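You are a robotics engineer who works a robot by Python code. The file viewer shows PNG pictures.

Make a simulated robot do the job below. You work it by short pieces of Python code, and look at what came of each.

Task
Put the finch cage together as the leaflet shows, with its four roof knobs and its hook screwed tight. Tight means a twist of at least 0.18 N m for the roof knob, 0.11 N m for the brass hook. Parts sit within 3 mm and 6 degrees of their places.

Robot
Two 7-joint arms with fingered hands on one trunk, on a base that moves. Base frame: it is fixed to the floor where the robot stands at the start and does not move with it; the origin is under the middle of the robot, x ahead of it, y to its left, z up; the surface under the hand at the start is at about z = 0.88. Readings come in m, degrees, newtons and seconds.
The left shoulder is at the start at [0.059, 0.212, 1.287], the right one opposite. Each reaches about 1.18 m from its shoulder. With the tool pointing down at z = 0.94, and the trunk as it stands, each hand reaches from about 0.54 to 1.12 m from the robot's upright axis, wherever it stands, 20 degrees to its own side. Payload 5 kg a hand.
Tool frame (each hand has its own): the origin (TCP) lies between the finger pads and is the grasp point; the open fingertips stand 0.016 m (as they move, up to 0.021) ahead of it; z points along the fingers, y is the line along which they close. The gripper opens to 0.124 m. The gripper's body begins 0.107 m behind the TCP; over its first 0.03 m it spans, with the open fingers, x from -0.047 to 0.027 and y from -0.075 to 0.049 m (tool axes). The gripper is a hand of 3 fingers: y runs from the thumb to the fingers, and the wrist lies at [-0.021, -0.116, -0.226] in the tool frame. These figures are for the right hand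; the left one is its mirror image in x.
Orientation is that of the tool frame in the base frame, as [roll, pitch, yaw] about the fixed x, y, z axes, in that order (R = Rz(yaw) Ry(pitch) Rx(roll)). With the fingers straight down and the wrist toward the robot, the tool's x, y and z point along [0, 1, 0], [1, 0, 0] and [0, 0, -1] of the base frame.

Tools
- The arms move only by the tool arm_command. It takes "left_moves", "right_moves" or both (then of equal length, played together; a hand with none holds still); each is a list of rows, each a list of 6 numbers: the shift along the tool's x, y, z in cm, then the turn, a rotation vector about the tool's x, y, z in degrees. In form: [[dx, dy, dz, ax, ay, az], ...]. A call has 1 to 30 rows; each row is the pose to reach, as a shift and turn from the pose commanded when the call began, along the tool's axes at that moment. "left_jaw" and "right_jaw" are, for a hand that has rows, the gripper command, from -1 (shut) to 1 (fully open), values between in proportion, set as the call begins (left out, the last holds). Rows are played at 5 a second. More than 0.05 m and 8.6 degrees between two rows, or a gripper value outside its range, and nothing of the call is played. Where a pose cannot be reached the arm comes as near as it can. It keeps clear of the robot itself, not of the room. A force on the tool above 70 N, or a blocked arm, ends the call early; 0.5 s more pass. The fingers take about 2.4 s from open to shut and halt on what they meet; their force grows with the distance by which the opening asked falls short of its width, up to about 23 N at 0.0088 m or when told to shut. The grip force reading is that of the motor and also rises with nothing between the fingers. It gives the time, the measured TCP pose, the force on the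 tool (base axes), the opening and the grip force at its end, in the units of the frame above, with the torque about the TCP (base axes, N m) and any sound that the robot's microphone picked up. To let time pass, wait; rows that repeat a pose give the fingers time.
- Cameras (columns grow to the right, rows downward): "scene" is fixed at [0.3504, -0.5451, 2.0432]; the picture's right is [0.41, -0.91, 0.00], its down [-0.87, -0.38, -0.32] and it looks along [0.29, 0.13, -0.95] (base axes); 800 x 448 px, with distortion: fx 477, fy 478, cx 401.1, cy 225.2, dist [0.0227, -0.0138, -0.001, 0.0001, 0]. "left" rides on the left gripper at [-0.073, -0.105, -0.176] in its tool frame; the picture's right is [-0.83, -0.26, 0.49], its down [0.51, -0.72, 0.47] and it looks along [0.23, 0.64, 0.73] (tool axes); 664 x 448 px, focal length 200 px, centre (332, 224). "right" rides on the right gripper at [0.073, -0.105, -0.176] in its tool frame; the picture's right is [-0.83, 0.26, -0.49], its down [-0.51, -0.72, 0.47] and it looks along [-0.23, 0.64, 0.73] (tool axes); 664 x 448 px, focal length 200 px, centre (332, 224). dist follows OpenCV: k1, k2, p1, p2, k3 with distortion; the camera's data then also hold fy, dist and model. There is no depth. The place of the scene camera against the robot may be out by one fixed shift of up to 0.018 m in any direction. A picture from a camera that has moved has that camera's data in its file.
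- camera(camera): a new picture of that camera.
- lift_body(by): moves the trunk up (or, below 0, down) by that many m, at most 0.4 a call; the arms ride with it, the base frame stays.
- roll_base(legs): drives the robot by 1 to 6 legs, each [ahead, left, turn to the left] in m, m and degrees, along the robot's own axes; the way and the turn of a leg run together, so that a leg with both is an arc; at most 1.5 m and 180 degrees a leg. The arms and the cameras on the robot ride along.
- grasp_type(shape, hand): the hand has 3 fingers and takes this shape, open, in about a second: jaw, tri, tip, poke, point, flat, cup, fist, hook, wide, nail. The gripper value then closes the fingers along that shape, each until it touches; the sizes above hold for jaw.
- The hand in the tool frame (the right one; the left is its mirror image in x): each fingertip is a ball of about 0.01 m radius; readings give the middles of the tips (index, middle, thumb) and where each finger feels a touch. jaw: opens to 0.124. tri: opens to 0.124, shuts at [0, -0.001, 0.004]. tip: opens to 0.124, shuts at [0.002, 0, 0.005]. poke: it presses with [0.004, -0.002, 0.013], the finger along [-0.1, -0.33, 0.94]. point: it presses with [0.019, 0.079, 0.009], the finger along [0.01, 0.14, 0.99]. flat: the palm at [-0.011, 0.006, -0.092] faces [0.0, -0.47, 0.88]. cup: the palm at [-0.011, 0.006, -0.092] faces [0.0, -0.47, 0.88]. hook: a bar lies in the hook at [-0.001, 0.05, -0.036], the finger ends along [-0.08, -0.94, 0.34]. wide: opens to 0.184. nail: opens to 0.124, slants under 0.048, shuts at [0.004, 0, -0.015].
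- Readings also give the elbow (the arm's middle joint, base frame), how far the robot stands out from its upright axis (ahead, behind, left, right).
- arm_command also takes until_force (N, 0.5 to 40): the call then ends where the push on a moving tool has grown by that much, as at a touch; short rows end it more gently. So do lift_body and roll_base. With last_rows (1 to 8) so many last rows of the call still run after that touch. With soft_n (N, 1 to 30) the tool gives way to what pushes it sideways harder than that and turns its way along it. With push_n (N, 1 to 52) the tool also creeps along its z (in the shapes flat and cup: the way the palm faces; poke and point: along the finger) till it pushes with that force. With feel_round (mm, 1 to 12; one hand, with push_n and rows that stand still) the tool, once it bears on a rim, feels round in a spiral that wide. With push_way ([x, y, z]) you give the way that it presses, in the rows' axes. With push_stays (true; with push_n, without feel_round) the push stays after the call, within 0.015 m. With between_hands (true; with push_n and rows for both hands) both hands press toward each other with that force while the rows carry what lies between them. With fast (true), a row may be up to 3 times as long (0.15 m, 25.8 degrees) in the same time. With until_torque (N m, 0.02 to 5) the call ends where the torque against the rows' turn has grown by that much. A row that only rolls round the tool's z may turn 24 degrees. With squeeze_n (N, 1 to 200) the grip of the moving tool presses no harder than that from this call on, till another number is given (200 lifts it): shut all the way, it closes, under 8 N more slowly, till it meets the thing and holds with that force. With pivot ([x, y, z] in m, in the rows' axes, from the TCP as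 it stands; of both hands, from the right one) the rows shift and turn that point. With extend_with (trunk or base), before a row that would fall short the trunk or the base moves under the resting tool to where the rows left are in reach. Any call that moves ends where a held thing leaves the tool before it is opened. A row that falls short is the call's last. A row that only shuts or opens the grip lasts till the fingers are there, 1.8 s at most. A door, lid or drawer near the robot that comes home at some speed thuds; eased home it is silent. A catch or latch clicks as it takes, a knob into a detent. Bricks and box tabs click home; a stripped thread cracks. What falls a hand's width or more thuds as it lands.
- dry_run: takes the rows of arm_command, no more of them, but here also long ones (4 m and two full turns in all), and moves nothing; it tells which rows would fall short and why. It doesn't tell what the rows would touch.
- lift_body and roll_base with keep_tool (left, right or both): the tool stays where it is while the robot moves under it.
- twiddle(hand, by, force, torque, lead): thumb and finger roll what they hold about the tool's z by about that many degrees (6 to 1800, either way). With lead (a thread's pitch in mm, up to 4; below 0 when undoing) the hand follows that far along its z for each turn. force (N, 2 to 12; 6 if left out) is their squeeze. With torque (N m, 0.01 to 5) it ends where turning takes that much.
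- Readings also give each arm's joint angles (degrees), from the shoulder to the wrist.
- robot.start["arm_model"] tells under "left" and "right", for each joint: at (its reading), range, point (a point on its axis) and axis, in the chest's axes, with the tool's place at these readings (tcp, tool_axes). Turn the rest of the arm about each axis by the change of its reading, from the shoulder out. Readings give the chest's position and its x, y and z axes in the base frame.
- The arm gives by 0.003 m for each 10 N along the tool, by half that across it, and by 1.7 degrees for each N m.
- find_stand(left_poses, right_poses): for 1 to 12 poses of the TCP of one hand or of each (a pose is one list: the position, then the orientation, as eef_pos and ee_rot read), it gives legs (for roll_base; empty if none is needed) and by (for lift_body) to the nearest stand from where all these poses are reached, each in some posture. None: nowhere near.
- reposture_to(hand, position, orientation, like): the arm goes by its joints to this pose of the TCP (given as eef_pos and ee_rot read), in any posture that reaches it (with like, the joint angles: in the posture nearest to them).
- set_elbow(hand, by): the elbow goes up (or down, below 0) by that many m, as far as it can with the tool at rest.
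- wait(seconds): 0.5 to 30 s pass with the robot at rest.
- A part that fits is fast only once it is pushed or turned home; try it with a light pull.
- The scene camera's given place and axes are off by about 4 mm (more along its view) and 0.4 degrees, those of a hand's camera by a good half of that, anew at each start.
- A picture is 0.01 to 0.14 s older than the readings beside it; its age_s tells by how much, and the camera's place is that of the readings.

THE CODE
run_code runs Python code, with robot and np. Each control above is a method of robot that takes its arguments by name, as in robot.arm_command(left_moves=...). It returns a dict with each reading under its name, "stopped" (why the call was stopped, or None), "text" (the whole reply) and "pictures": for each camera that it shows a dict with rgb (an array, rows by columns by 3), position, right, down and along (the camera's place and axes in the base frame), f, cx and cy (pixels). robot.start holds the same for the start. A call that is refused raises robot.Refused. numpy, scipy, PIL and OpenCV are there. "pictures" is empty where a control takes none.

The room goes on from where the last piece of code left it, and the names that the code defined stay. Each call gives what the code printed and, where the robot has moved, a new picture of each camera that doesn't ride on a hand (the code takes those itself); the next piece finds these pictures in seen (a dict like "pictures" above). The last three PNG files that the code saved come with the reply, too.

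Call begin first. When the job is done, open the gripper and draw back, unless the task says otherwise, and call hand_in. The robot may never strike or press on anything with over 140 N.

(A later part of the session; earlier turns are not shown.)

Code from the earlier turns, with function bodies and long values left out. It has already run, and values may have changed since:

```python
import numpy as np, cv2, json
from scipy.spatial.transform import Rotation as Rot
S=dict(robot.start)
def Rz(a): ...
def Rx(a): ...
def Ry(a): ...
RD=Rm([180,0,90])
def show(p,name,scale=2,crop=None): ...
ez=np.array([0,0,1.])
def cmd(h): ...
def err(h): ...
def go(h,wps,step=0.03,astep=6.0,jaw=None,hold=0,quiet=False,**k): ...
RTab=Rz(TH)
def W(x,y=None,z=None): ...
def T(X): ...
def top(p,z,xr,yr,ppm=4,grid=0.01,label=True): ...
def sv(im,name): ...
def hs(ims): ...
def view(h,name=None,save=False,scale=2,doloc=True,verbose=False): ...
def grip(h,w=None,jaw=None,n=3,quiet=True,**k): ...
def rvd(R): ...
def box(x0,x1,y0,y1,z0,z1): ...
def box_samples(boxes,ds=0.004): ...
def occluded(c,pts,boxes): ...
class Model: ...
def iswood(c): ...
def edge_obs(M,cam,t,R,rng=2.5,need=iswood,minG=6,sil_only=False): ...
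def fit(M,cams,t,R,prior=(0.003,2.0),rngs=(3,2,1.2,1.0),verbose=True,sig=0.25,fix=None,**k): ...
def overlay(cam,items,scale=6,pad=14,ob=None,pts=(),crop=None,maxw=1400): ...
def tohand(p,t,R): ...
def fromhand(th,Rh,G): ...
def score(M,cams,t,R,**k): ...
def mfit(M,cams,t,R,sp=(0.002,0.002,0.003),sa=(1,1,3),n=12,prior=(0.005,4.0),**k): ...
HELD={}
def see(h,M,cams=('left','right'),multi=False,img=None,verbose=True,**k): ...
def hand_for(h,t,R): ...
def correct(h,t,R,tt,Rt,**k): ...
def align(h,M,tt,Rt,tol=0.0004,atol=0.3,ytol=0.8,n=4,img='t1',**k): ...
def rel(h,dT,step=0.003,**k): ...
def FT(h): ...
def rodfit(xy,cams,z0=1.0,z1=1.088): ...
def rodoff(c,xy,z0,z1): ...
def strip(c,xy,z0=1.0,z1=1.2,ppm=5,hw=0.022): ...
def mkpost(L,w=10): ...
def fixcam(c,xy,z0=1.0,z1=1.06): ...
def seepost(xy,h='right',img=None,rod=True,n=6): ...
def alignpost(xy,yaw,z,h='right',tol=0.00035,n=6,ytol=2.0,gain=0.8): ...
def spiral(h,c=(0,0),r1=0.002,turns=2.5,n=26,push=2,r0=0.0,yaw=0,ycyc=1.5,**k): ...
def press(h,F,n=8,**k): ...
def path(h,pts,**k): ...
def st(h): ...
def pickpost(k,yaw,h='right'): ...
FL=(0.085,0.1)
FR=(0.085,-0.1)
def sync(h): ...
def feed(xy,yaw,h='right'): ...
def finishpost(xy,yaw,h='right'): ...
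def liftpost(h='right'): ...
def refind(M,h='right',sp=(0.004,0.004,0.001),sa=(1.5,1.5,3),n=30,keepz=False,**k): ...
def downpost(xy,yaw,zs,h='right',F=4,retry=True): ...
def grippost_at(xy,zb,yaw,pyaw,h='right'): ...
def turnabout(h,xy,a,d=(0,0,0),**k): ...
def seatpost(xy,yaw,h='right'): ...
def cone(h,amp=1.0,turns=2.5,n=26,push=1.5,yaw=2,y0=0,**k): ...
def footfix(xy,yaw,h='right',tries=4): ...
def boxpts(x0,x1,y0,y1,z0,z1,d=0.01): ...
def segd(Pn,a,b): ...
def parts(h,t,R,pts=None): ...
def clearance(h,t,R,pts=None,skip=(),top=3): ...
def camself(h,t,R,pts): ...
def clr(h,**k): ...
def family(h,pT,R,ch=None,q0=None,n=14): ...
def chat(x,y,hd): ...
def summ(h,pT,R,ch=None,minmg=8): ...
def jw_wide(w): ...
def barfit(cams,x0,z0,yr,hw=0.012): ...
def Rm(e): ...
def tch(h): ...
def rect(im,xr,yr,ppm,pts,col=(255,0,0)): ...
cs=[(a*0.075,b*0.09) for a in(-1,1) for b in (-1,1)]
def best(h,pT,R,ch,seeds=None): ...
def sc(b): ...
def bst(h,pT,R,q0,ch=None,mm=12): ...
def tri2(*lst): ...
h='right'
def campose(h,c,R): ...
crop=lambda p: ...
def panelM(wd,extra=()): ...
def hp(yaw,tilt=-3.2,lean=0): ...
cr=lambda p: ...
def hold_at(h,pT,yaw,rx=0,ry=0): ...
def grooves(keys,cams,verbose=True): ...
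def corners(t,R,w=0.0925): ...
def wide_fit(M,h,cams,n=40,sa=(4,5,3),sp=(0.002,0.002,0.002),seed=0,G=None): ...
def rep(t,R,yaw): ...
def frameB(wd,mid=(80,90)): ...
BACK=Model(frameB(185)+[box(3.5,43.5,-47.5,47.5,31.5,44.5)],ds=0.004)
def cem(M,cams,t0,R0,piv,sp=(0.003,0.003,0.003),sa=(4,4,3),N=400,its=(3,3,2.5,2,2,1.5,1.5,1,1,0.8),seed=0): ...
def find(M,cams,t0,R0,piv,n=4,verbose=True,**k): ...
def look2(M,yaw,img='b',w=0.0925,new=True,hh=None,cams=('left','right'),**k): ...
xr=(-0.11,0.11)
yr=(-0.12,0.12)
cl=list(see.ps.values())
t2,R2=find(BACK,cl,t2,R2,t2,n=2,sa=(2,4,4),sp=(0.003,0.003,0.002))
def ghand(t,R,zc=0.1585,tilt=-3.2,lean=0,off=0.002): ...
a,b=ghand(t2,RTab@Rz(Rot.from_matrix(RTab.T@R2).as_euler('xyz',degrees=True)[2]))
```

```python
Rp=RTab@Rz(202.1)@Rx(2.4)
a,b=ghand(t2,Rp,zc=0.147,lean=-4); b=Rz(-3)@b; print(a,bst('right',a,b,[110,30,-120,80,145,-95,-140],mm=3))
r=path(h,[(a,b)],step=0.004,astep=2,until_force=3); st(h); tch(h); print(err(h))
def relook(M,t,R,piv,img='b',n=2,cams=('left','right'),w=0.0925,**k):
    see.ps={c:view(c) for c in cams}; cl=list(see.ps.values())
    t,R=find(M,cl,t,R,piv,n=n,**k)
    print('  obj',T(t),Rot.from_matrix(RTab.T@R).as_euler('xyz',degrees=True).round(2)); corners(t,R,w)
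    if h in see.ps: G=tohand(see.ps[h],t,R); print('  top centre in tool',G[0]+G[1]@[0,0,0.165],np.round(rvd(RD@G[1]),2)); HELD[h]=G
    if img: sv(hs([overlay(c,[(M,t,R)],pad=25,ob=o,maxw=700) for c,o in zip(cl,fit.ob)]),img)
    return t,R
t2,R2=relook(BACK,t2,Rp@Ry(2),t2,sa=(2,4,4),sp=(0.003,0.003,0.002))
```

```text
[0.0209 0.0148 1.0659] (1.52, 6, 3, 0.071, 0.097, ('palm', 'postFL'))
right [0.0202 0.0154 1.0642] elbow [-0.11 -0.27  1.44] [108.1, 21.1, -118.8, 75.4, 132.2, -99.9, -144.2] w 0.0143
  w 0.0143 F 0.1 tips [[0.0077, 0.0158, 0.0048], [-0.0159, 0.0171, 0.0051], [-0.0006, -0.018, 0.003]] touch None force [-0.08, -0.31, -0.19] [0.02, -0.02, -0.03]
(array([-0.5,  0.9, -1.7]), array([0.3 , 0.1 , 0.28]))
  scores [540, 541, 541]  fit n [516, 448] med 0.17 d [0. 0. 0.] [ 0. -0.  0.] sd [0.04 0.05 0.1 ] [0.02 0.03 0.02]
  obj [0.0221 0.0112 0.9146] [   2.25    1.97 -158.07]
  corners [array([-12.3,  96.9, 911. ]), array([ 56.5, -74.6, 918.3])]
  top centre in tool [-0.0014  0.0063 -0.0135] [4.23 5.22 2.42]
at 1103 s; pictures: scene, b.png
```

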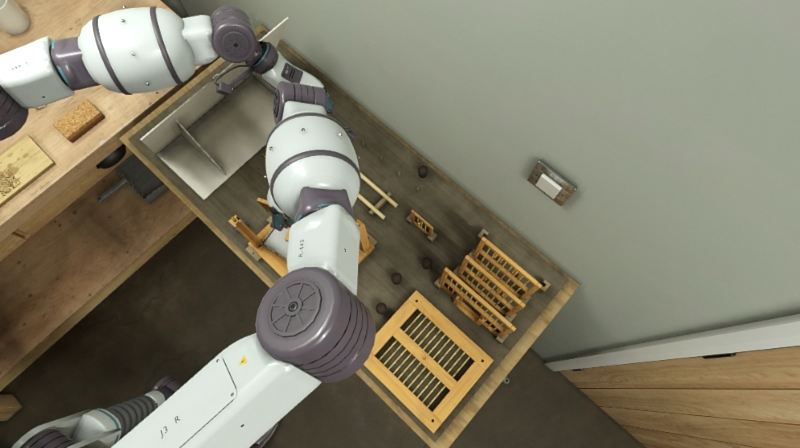

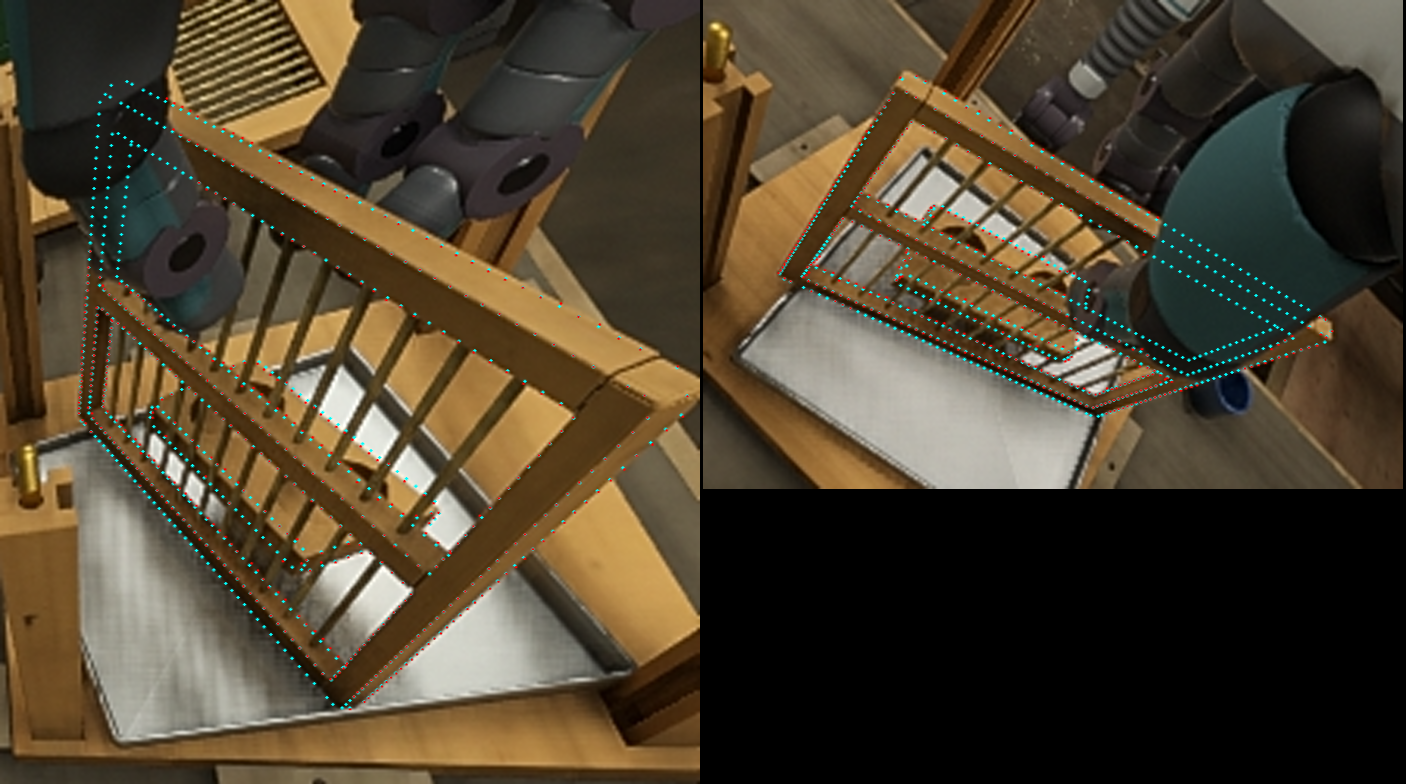

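```python
sync(h)
r=rel(h,(0,0,0.0105),step=0.003,hold=2,quiet=True); st(h)
t2,R2=relook(BACK,t2,R2,t2,n=1,sa=(1,2,1),sp=(0.001,0.001,0.001),img=None)
dz=-0.003-(HELD[h][0]+HELD[h][1]@[0,0,0.165])[2]; print('dz',dz)
if abs(dz)>0.001: rel(h,(0,0,dz),step=0.002,hold=2,quiet=True)
r=grip(h,jaw=-1,n=5,squeeze_n=13); tch(h)
t2,R2=relook(BACK,t2,R2,t2,n=1,sa=(1,2,2),sp=(0.001,0.001,0.001),img=None)
r=rel(h,(0,0,0.018),step=0.004,hold=3,quiet=True); st(h); tch(h)
t2,R2=relook(BACK,t2+ez*0.018,R2,t2+ez*0.16,n=2,sa=(2,2,2),sp=(0.002,0.002,0.003))
```

```text
right [0.0206 0.0131 1.0761] elbow [-0.11 -0.27  1.44] [108.7, 21.5, -118.2, 75.9, 132.3, -100.6, -143.7] w 0.0143
  scores [604, 604]  fit n [515, 496] med 0.17 d [ 0. -0. -0.] [-0. -0.  0.] sd [0.04 0.05 0.09] [0.03 0.02 0.02]
  obj [0.0222 0.011  0.9146] [   2.32    1.53 -158.09]
  corners [array([-12.2,  96.8, 910.8]), array([ 56.6, -74.8, 918.3])]
  top centre in tool [-0.0018  0.0033 -0.0031] [4.26 4.8  2.44]
dz 8.497974508442623e-05
  w 0.0034 F 13.0 tips [[0.0075, 0.0106, 0.0053], [-0.0148, 0.011, 0.0054], [0.0, -0.0127, 0.0031]] touch [[0.0088, 0.0022, 0.0042], [-0.0147, 0.0037, 0.0037], [-0.0001, -0.0042, 0.0038]] force [-0.18, 0.13, 0.21] [-0.02, 0.0, 0.01]
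  scores [621, 619]  fit n [537, 518] med 0.16 d [-0. -0. -0.] [-0. -0. -0.] sd [0.04 0.05 0.08] [0.03 0.02 0.02]
  obj [0.0229 0.0112 0.9146] [   2.3     0.27 -157.88]
  corners [array([-11.9,  96.9, 910.9]), array([ 57.7, -74.4, 918.3])]
  top centre in tool [-0.0018 -0.0009 -0.0034] [4.24 3.54 2.65]
right [0.0203 0.0136 1.0943] elbow [-0.11 -0.27  1.45] [110.1, 21.6, -118.2, 76.2, 133.3, -101.4, -143.4] w 0.0034
  w 0.0034 F 13.0 tips [[0.0075, 0.0106, 0.0053], [-0.0148, 0.011, 0.0054], [0.0, -0.0127, 0.0031]] touch [[0.0075, 0.0032, 0.0038], [-0.0149, 0.0043, 0.0039], [0.0002, -0.0053, 0.0041]] force [0.22, 0.1, -0.69] [-0.02, 0.02, -0.04]
  scores [665, 665, 665]  fit n [569, 547] med 0.16 d [ 0.  0. -0.] [ 0. -0. -0.] sd [0.04 0.05 0.08] [0.02 0.02 0.02]
  obj [0.0232 0.0134 0.9333] [   1.6     0.48 -157.75]
  corners [array([-11.7,  99. , 930.7]), array([ 58.2, -72.2, 935.8])]
  top centre in tool [-0.0016 -0.001  -0.0037] [3.56 3.76 2.75]
at 1107 s; pictures: scene, b.png
```

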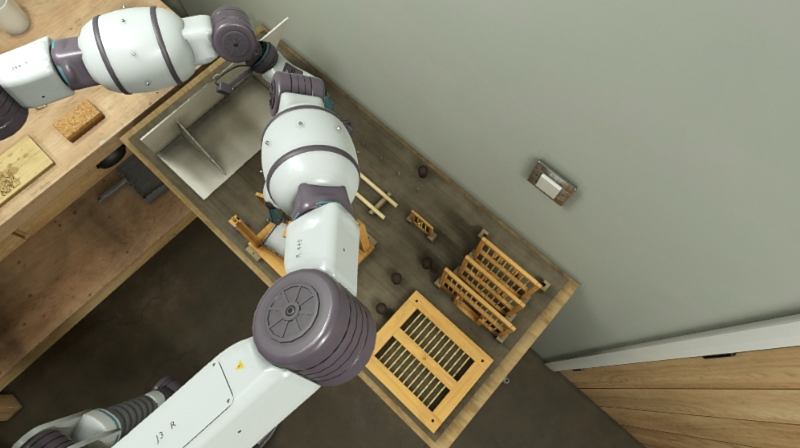

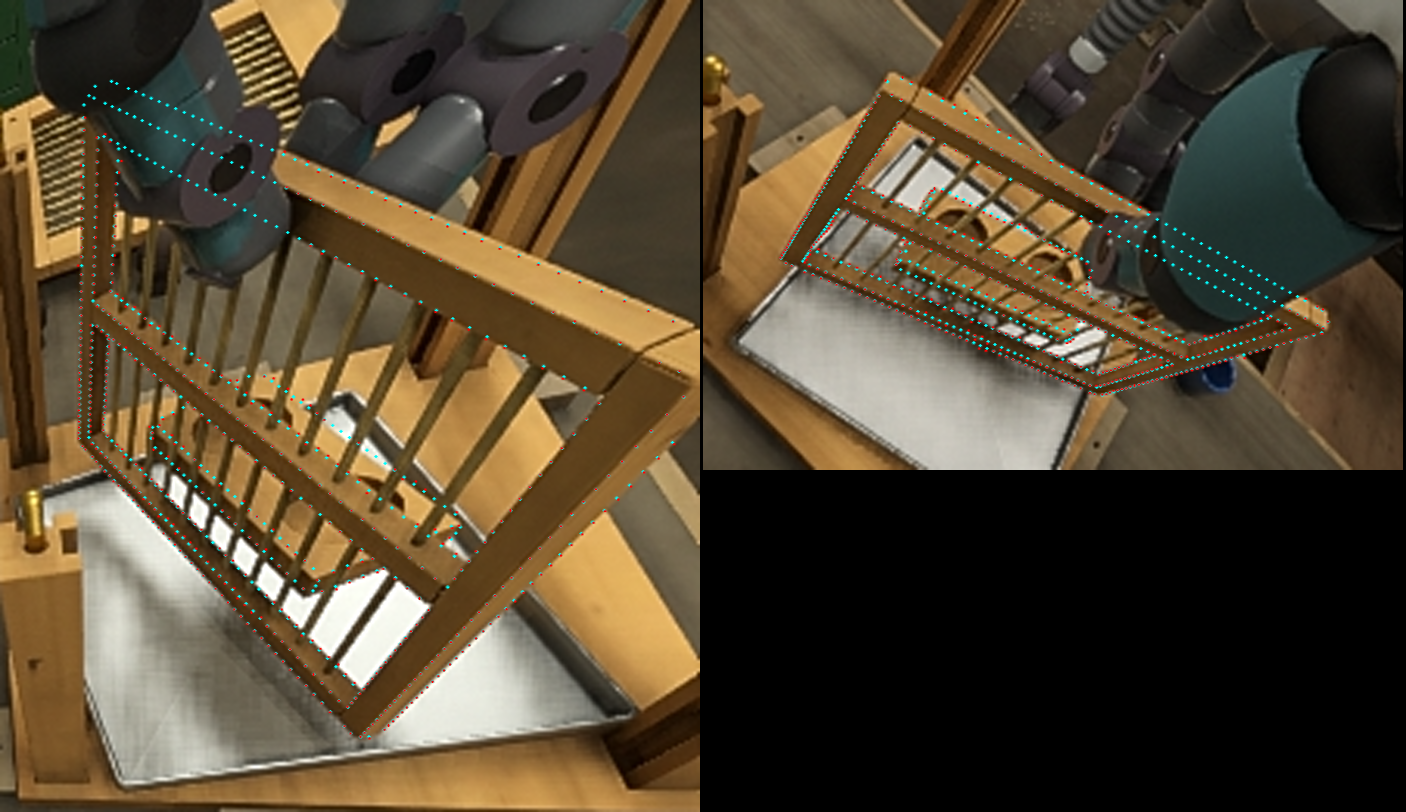

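```python
r=path(h,[hold_at(h,(0.005,0,0.945),180)],step=0.01,astep=4,hold=1); st(h); tch(h)
t2,R2=look2(BACK,180,n=1,sa=(2,2,2),img=None); print('top',HELD[h][0]+HELD[h][1]@[0,0,0.165])
if (HELD[h][0]+HELD[h][1]@[0,0,0.165])[2]<-0.001:
    r=path(h,[hold_at(h,(0.02,0,1.102),180)],step=0.02,hold=0); st(h)
    r=path(h,[hold_at(h,(0.0847,0,1.102),180,-1.2)],step=0.015,hold=2); st(h); clr(h); print(err(h)); tch(h)
    t2,R2=look2(BACK,180,n=2,sa=(2,2,2)); print('top',HELD[h][0]+HELD[h][1]@[0,0,0.165])
```

```text
right [ 0.0024 -0.0017  1.1082] elbow [-0.13 -0.33  1.46] [111.3, 29.4, -117.6, 81.7, 141.3, -91.9, -126.9] w 0.0036
  w 0.0036 F 12.7 tips [[0.0083, 0.0085, 0.0051], [-0.0148, 0.011, 0.0054], [0.0, -0.0127, 0.0031]] touch [[0.0076, 0.0028, 0.0039], [-0.0152, 0.0034, 0.0036], [0.0, -0.004, 0.0041]] force None [-0.02, 0.01, -0.02]
  scores [557, 558]  fit n [524, 525] med 0.18 d [0. 0. 0.] [ 0. -0.  0.] sd [0.03 0.08 0.08] [0.03 0.02 0.02]
  obj [0.0032 0.0009 0.9473] rot [-0.2   0.05 -0.14] inhand [ 0.0084 -0.0117  0.1605] [3.69 3.82 2.87]
  corners [array([  3.4,  93.4, 947. ]), array([  3. , -91.6, 947.7])]
top [-0.0019 -0.0004 -0.0038]
right [ 0.0204 -0.0006  1.2644] elbow [-0.14 -0.33  1.52] [120.5, 28.6, -114.1, 77.1, 147.6, -103.2, -123.7] w 0.0036
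right [0.0839 0.0019 1.2646] elbow [-0.12 -0.28  1.51] [117.5, 22.1, -114.4, 61.3, 146.0, -110.3, -129.4] w 0.0036
  clear right [(np.float64(0.103), 'wrist', 'wall'), (np.float64(0.111), 'fore1', 'wall'), (np.float64(0.143), 'cam', 'wall')] camself 0.018
(array([0.1, 0.2, 1.5]), array([-0.05, -0.15, -0.14]))
  w 0.0036 F 13.5 tips [[0.0083, 0.0085, 0.0051], [-0.0148, 0.011, 0.0054], [0.0, -0.0127, 0.0031]] touch [[0.008, 0.0018, 0.0039], [-0.0161, 0.0039, 0.0046], [0.0002, -0.0052, 0.0036]] force [0.31, -0.18, -0.49] [-0.01, 0.01, 0.03]
  scores [315, 315, 334]  fit n [78, 538] med 0.17 d [-0.  0.  0.] [0.01 0.   0.  ] sd [0.05 0.11 0.06] [0.06 0.03 0.03]
  obj [0.0847 0.0014 1.1022] rot [-1.25 -0.16 -0.33] inhand [ 0.0086 -0.0118  0.1618] [3.74 3.9  2.66]
  corners [array([  85.2,   93.8, 1100.2]), array([  84.2,  -91.1, 1104.2])]
top [-0.0019 -0.0003 -0.0025]
at 1113 s; pictures: scene, b.png
```

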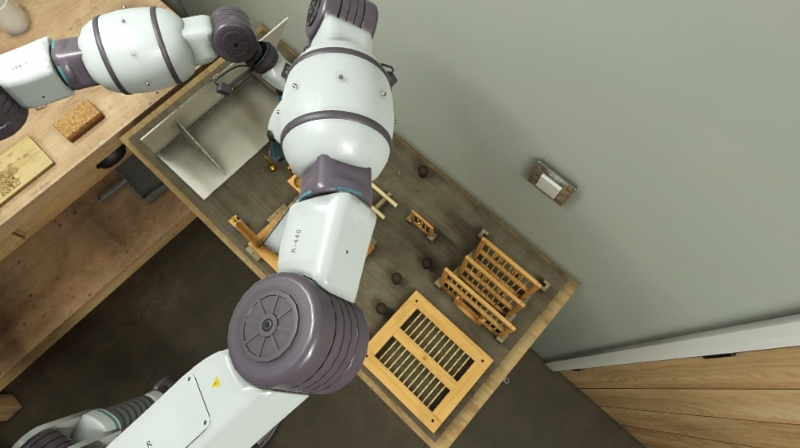

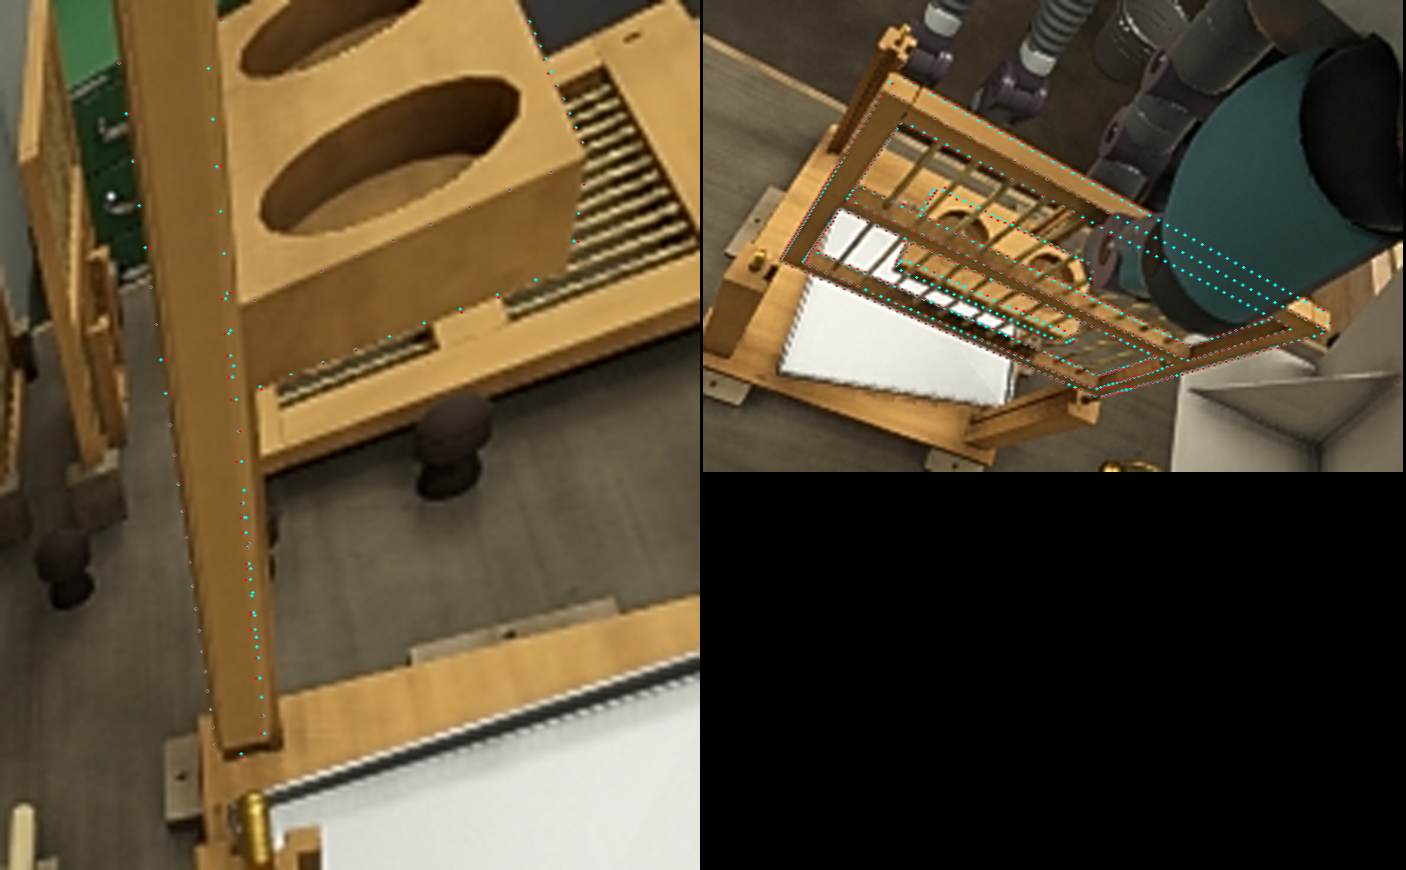

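```python
def corr(h,t,R,tt,Rt,step=0.005,**k):
    tc,Rc=cmd(h); D=Rt@R.T
    return go(h,[(tt+D@(tc-t),D@Rc)],step=step,astep=2,hold=k.pop('hold',3),quiet=True,**k)
tt=W(0.0847,0.0002,1.0785); Rt=RTab@Rx(-1.2)@Rz(180)
r=corr(h,t2,R2,tt,Rt,until_force=2.5); st(h)
for i in range(3):
    t2,R2=look2(BACK,180,n=1,sa=(0.7,0.7,0.7),sp=(0.001,0.001,0.001)); c=corners(t2,R2)
    e=[c[0][0]-0.0846,c[1][0]-0.0848,T(t2)[1]-0.0002]; print(np.round(np.array(e)*1000,2))
    if max(abs(e[0]),abs(e[1]))<0.00035 and abs(e[2])<0.0005: break
    if i<2: corr(h,t2,R2,tt,Rt)
g=grooves([FL,FR],list(see.ps.values()))
show(see.ps['left'],'l',2)
```

```text
right [0.0844 0.0001 1.2406] elbow [-0.13 -0.28  1.5 ] [115.9, 22.3, -115.0, 61.9, 144.9, -108.9, -130.7] w 0.0036
  scores [327, 327]  fit n [98, 532] med 0.2 d [0. 0. 0.] [ 0.01 -0.02  0.01] sd [0.06 0.1  0.11] [0.05 0.03 0.03]
  obj [ 0.0847 -0.0012  1.0784] rot [-1.23 -0.09  0.28] inhand [ 0.0087 -0.0114  0.1622] [3.8  3.86 2.76]
  corners [array([  84.3,   91.3, 1076.4]), array([  85.2,  -93.6, 1080.4])]
  corners [array([  84.3,   91.3, 1076.4]), array([  85.2,  -93.6, 1080.4])]
[-0.32  0.38 -1.38]
  scores [351, 348]  fit n [184, 543] med 0.23 d [-0.  0.  0.] [ 0.02 -0.01  0.  ] sd [0.04 0.11 0.08] [0.05 0.03 0.03]
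  obj [0.087  0.0001 1.0785] rot [-1.27 -0.99 -0.81] inhand [ 0.0088 -0.0138  0.1619] [3.74 4.85 2.18]
  corners [array([  88.3,   92.5, 1076.4]), array([  85.7,  -92.4, 1080.5])]
  corners [array([  88.3,   92.5, 1076.4]), array([  85.7,  -92.4, 1080.5])]
[ 3.72  0.87 -0.15]
  scores [333, 334]  fit n [112, 547] med 0.19 d [ 0.  0. -0.] [0.01 0.   0.  ] sd [0.05 0.09 0.08] [0.05 0.03 0.03]
  obj [0.0854 0.0005 1.0792] rot [-1.11 -0.26 -0.3 ] inhand [ 0.0085 -0.0145  0.1613] [3.66 5.03 1.99]
  corners [array([  85.9,   93. , 1077.4]), array([  84.9,  -92. , 1081. ])]
  corners [array([  85.9,   93. , 1077.4]), array([  84.9,  -92. , 1081. ])]
[1.28 0.1  0.32]
  post (0.085, 0.1) top [  -0.3   -0.6 1072.9] yaw -0.29 [230, 446]
  post (0.085, -0.1) top [   0.1   -0.1 1075.3] yaw 2.76 [209, 315]
at 1117 s; pictures: scene, b.png, l.png
```

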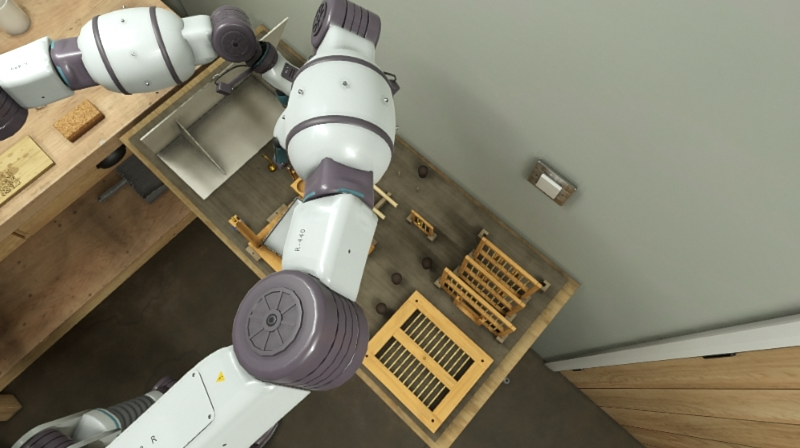

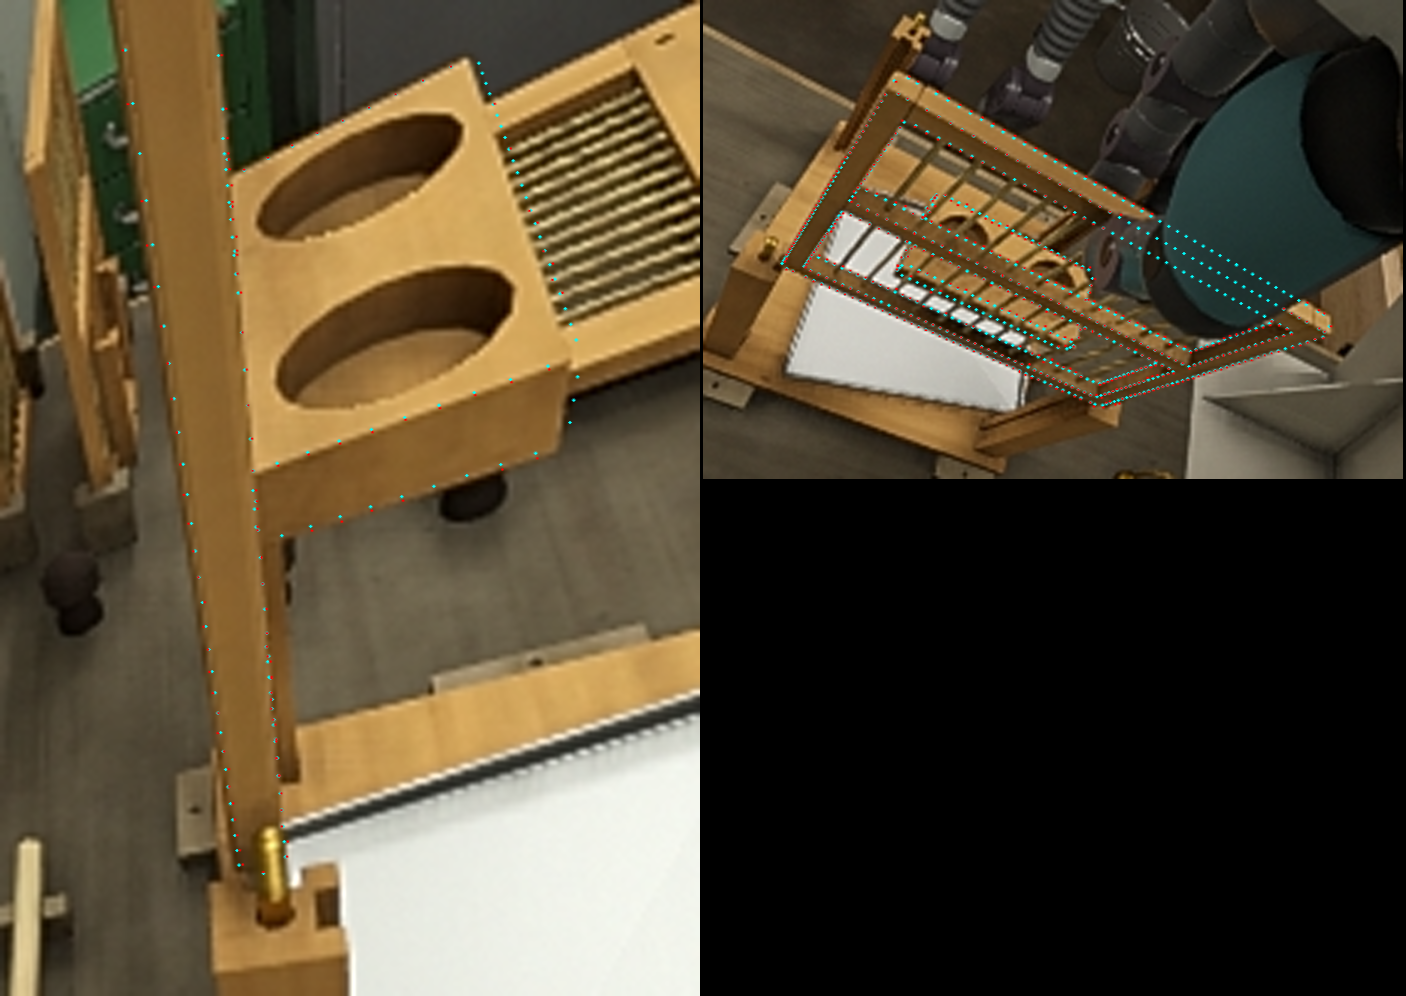

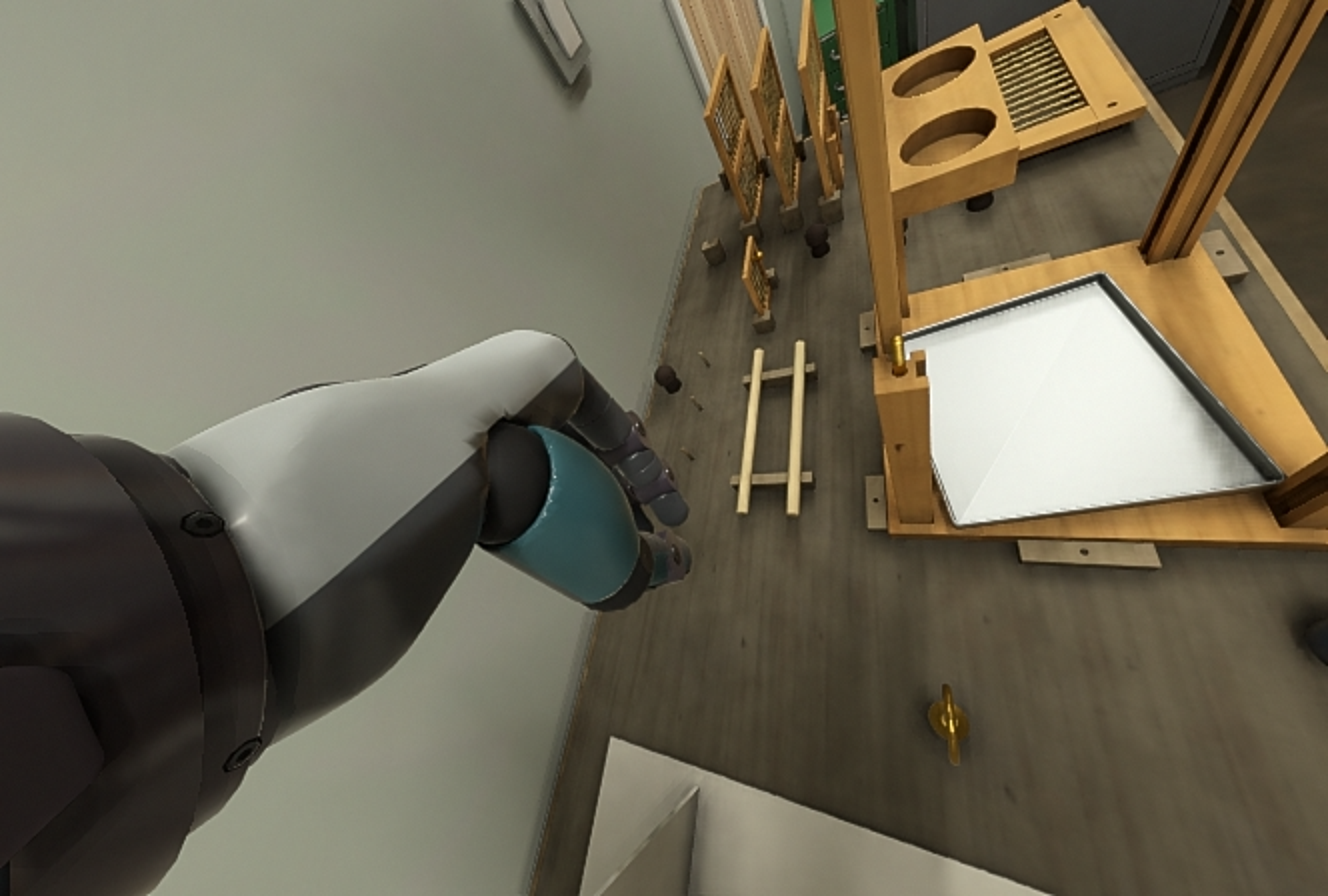

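```python
ZT=1.0735
def enter(M,yaw,ci,goal,ax,w,depth=0.0028,tries=5,other=None,mid=0.0,img='b'):
    """bring corner ci into its groove; ax = index of the axis across the groove"""
    global t2,R2
    for i in range(tries):
        c=corners(t2,R2,w); e=np.zeros(3); e[ax]=goal-c[ci][ax]; e[1-ax]=mid-T(t2)[1-ax]
        if c[ci][2]<ZT-0.0012: print('in'); return True
        up=max(0,ZT+0.0012-c[ci][2]); tc,Rc=cmd(h)
        if other is None: D=np.eye(3); piv=tc; sh=RTab@e
        else:
            piv=W(c[1-ci]); d=c[ci]-c[1-ci]; d2=d.copy(); d2[ax]+=e[ax]; ang=np.degrees(np.arctan2(d[0]*d2[1]-d[1]*d2[0],d[:2]@d2[:2])); D=Rz(ang); sh=np.zeros(3)
        p1=piv+D@(tc-piv)+sh+ez*up; dn=c[ci][2]+up-(ZT-depth)
        r=go(h,([(tc+ez*up,Rc)] if up>0.0003 else [])+[(p1,D@Rc)]*3+[(p1-ez*dn,D@Rc)],step=0.0015,hold=2,quiet=True,until_force=1.8)
        t2,R2=look2(M,yaw,n=1,sa=(0.7,0.7,0.7),sp=(0.001,0.001,0.0015),w=w,img=img); print('  F',S.get(h+'_mean force'),S[h+'_wrist_force'])
    c=corners(t2,R2,w); return c[ci][2]<ZT-0.0012
ok1=enter(BACK,180,0,0.0846,0,0.0925,mid=0.0002); print(ok1)
```

```text
corners [array([  85.9,   93. , 1077.4]), array([  84.9,  -92. , 1081. ])]
  scores [324, 324]  fit n [100, 543] med 0.2 d [ 0. -0.  0.] [-0.  0. -0.] sd [0.05 0.09 0.09] [0.04 0.03 0.03]
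  obj [ 0.084  -0.0002  1.0727] rot [-1.1  -0.32 -0.32] inhand [ 0.0085 -0.0144  0.1617] [3.64 5.11 1.96]
  corners [array([  84.6,   92.3, 1070.9]), array([  83.5,  -92.7, 1074.4])]
  F [0.12, 0.03, -0.84] [0.4, 0.7, -0.8]
  corners [array([  84.6,   92.3, 1070.9]), array([  83.5,  -92.7, 1074.4])]
in
True
at 1119 s; pictures: scene, b.png
```

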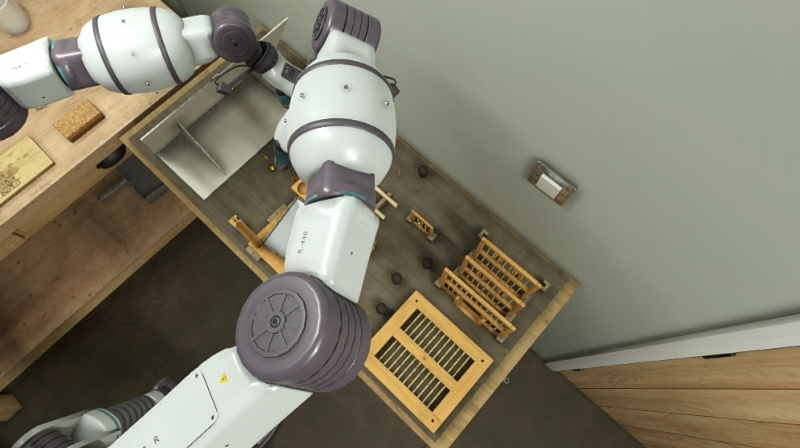

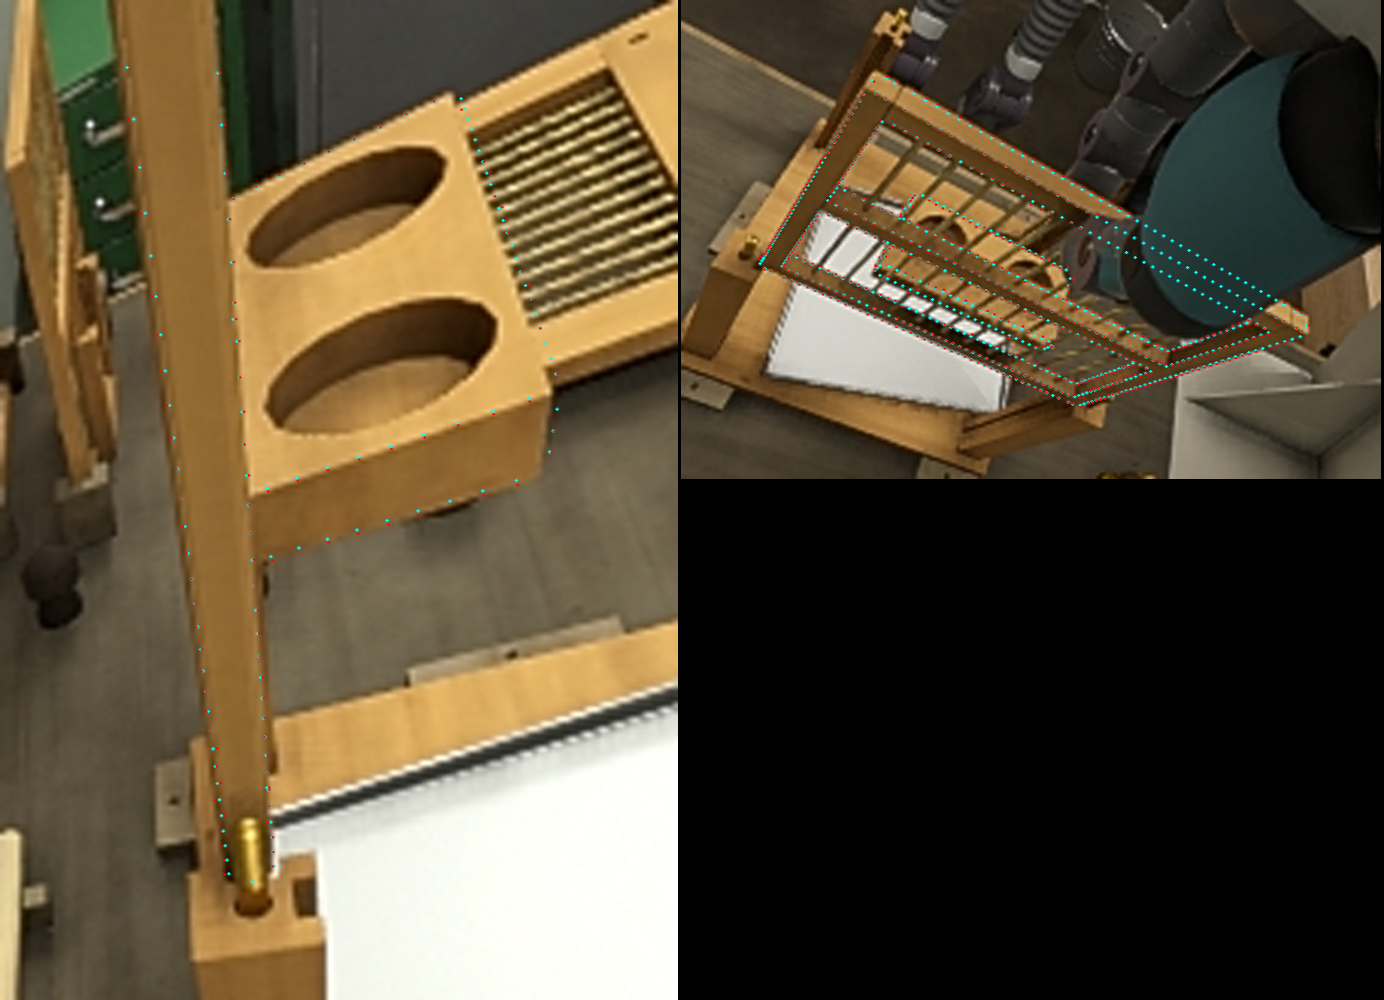

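```python
ok2=enter(BACK,180,1,0.0848,0,0.0925,other=True,depth=0.004); print(ok2); tch(h)
```

```text
corners [array([  84.6,   92.3, 1070.9]), array([  83.5,  -92.7, 1074.4])]
  scores [337, 337]  fit n [98, 546] med 0.18 d [ 0.  0. -0.] [-0.  0.  0.] sd [0.05 0.1  0.07] [0.05 0.03 0.03]
  obj [0.0848 0.0006 1.0672] rot [-1.05 -0.16  0.05] inhand [ 0.0084 -0.014   0.1618] [3.56 4.94 1.83]
  corners [array([  84.7,   93.1, 1065.5]), array([  84.8,  -91.9, 1068.9])]
  F [0.37, 0.15, -0.57] [0.8, -0.1, -1.0]
  corners [array([  84.7,   93.1, 1065.5]), array([  84.8,  -91.9, 1068.9])]
in
True
  w 0.0042 F 12.9 tips [[0.0096, 0.0101, 0.0047], [-0.0148, 0.011, 0.0054], [0.0, -0.0127, 0.0031]] touch [[0.0079, 0.0034, 0.005], [-0.015, 0.0037, 0.0035], [0.0001, -0.005, 0.0039]] force [0.37, 0.15, -0.57] [-0.01, -0.03, 0.01]
at 1121 s; pictures: scene, b.png
```

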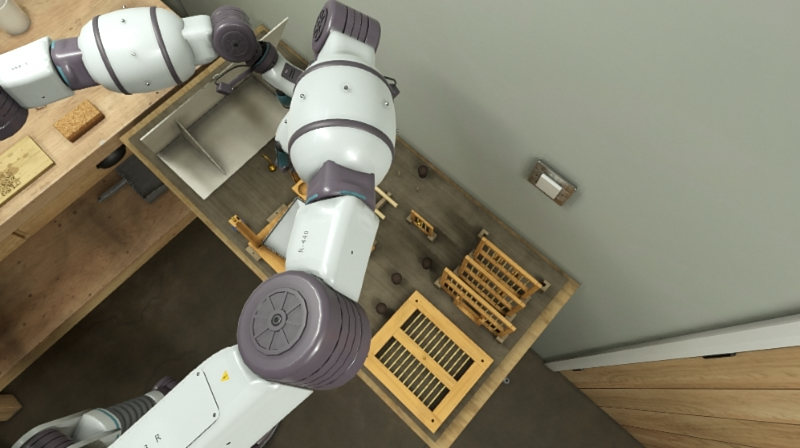

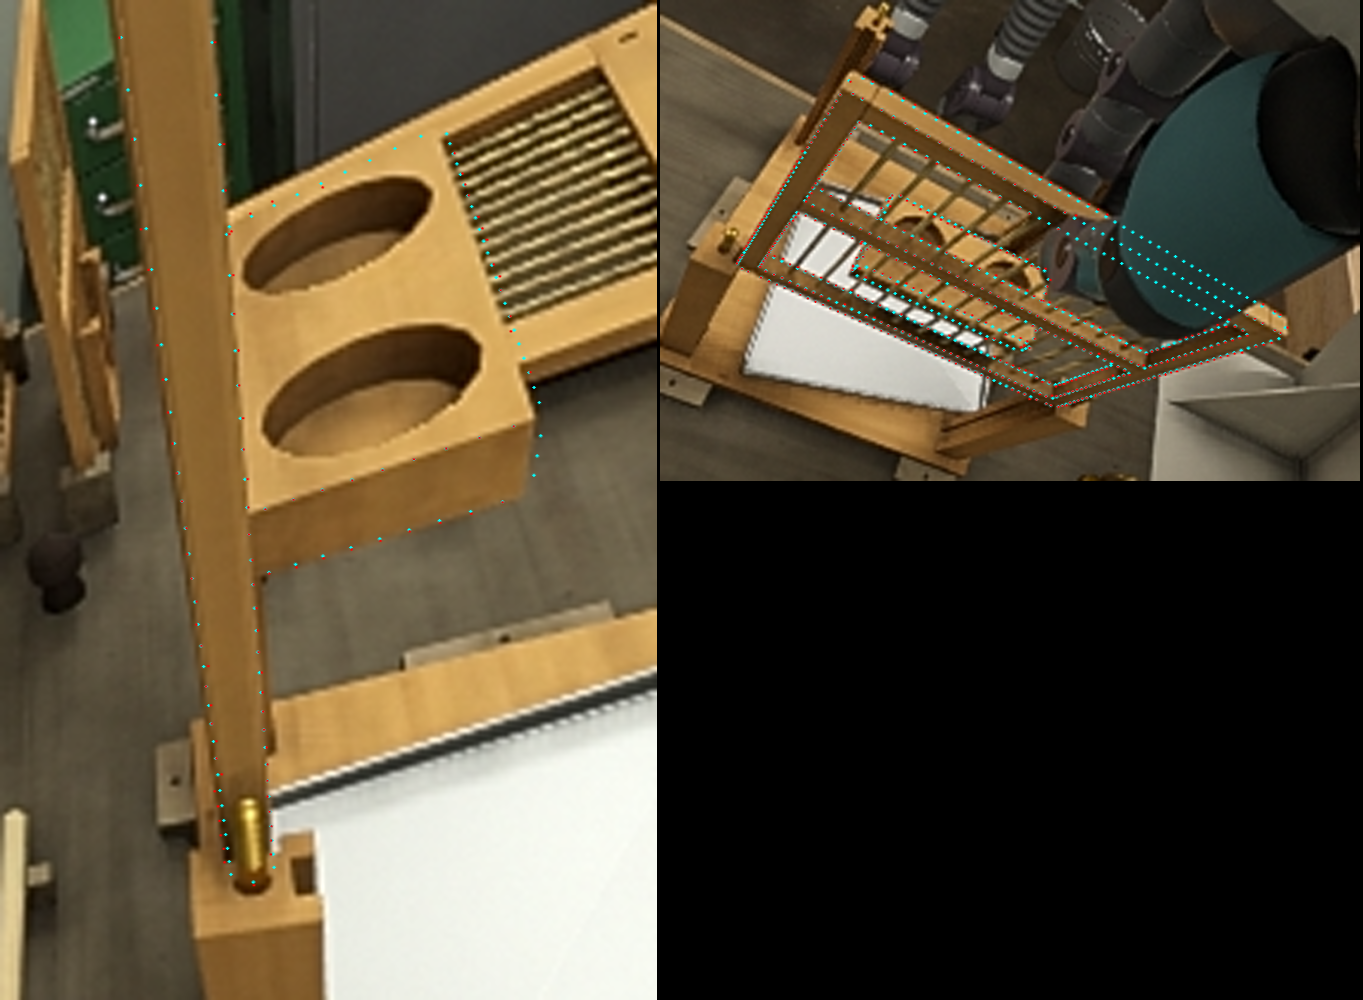

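```python
r=corr(h,t2,R2,W(0.0847,0.0002,1.05),RTab@Rz(180),step=0.003,until_force=3,hold=1); st(h)
if not r['stopped']:
    r=rel(h,(0,0,-0.06),step=0.005,until_force=3,hold=1,quiet=True); st(h)
    t2,R2=look2(BACK,180,n=1,sa=(0.7,0.7,0.7),sp=(0.001,0.001,0.0015),img=None)
if not r['stopped']:
    r=corr(h,t2,R2,W(0.0847,0.0002,0.93),RTab@Rz(180),step=0.005,until_force=3,hold=3); st(h); tch(h); clr(h)
t2,R2=look2(BACK,180,n=1,sa=(0.7,0.7,0.7),sp=(0.001,0.001,0.0015)); print('top',HELD[h][0]+HELD[h][1]@[0,0,0.165])
xr=(-0.11,0.11); yr=(-0.12,0.12)
sv(hs([rect(top(c,0.9185,xr,yr,ppm=3.5),xr,yr,3.5,cs) for c in see.ps.values()]),'a')
```

```text
right [ 0.0849 -0.0013  1.2118] elbow [-0.12 -0.28  1.49] [113.8, 22.7, -114.9, 61.6, 144.5, -108.3, -132.7] w 0.0056
right [ 0.0842 -0.0019  1.1523] elbow [-0.11 -0.28  1.46] [110.2, 22.6, -116.1, 62.1, 142.6, -104.7, -134.5] w 0.0056
  scores [352, 332]  fit n [149, 518] med 0.18 d [-0. -0.  0.] [-0.01 -0.   -0.02] sd [0.06 0.08 0.08] [0.05 0.02 0.03]
  obj [ 0.0837 -0.0003  0.9915] rot [-0.07  0.36 -0.03] inhand [ 0.009  -0.0142  0.1607] [3.64 4.77 1.76]
  corners [array([ 83.8,  92.2, 991.4]), array([ 83.6, -92.8, 991.6])]
right [ 0.0853 -0.0024  1.0922] elbow [-0.11 -0.27  1.42] [106.0, 22.2, -116.3, 61.2, 140.1, -101.6, -136.3] w 0.0056
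  w 0.0056 F 12.8 tips [[0.0094, 0.0099, 0.0033], [-0.015, 0.0114, 0.0043], [0.0, -0.0127, 0.0031]] touch [[0.0092, 0.0028, 0.0042], [-0.0154, 0.0042, 0.0031], [0.0009, -0.0048, 0.0042]] force [-0.05, 0.13, -0.79] [-0.02, -0.02, 0.01]
  clear right [(np.float64(0.097), 'wrist', 'wall'), (np.float64(0.105), 'fore1', 'wall'), (0.107, 'palm', 'postFR')] camself 0.034
  scores [332, 331]  fit n [262, 479] med 0.23 d [ 0.2 -0.1 -0.3] [-0.05 -0.04 -0.09] sd [0.06 0.08 0.08] [0.05 0.03 0.03]
  obj [0.0839 0.0003 0.93  ] rot [ 0.02  0.44 -0.12] inhand [ 0.0089 -0.0135  0.1611] [3.55 4.6  1.7 ]
  corners [array([ 84.1,  92.8, 930. ]), array([ 83.6, -92.3, 930. ])]
top [-0.0011 -0.0001 -0.0031]
at 1129 s; pictures: scene, b.png, a.png
```

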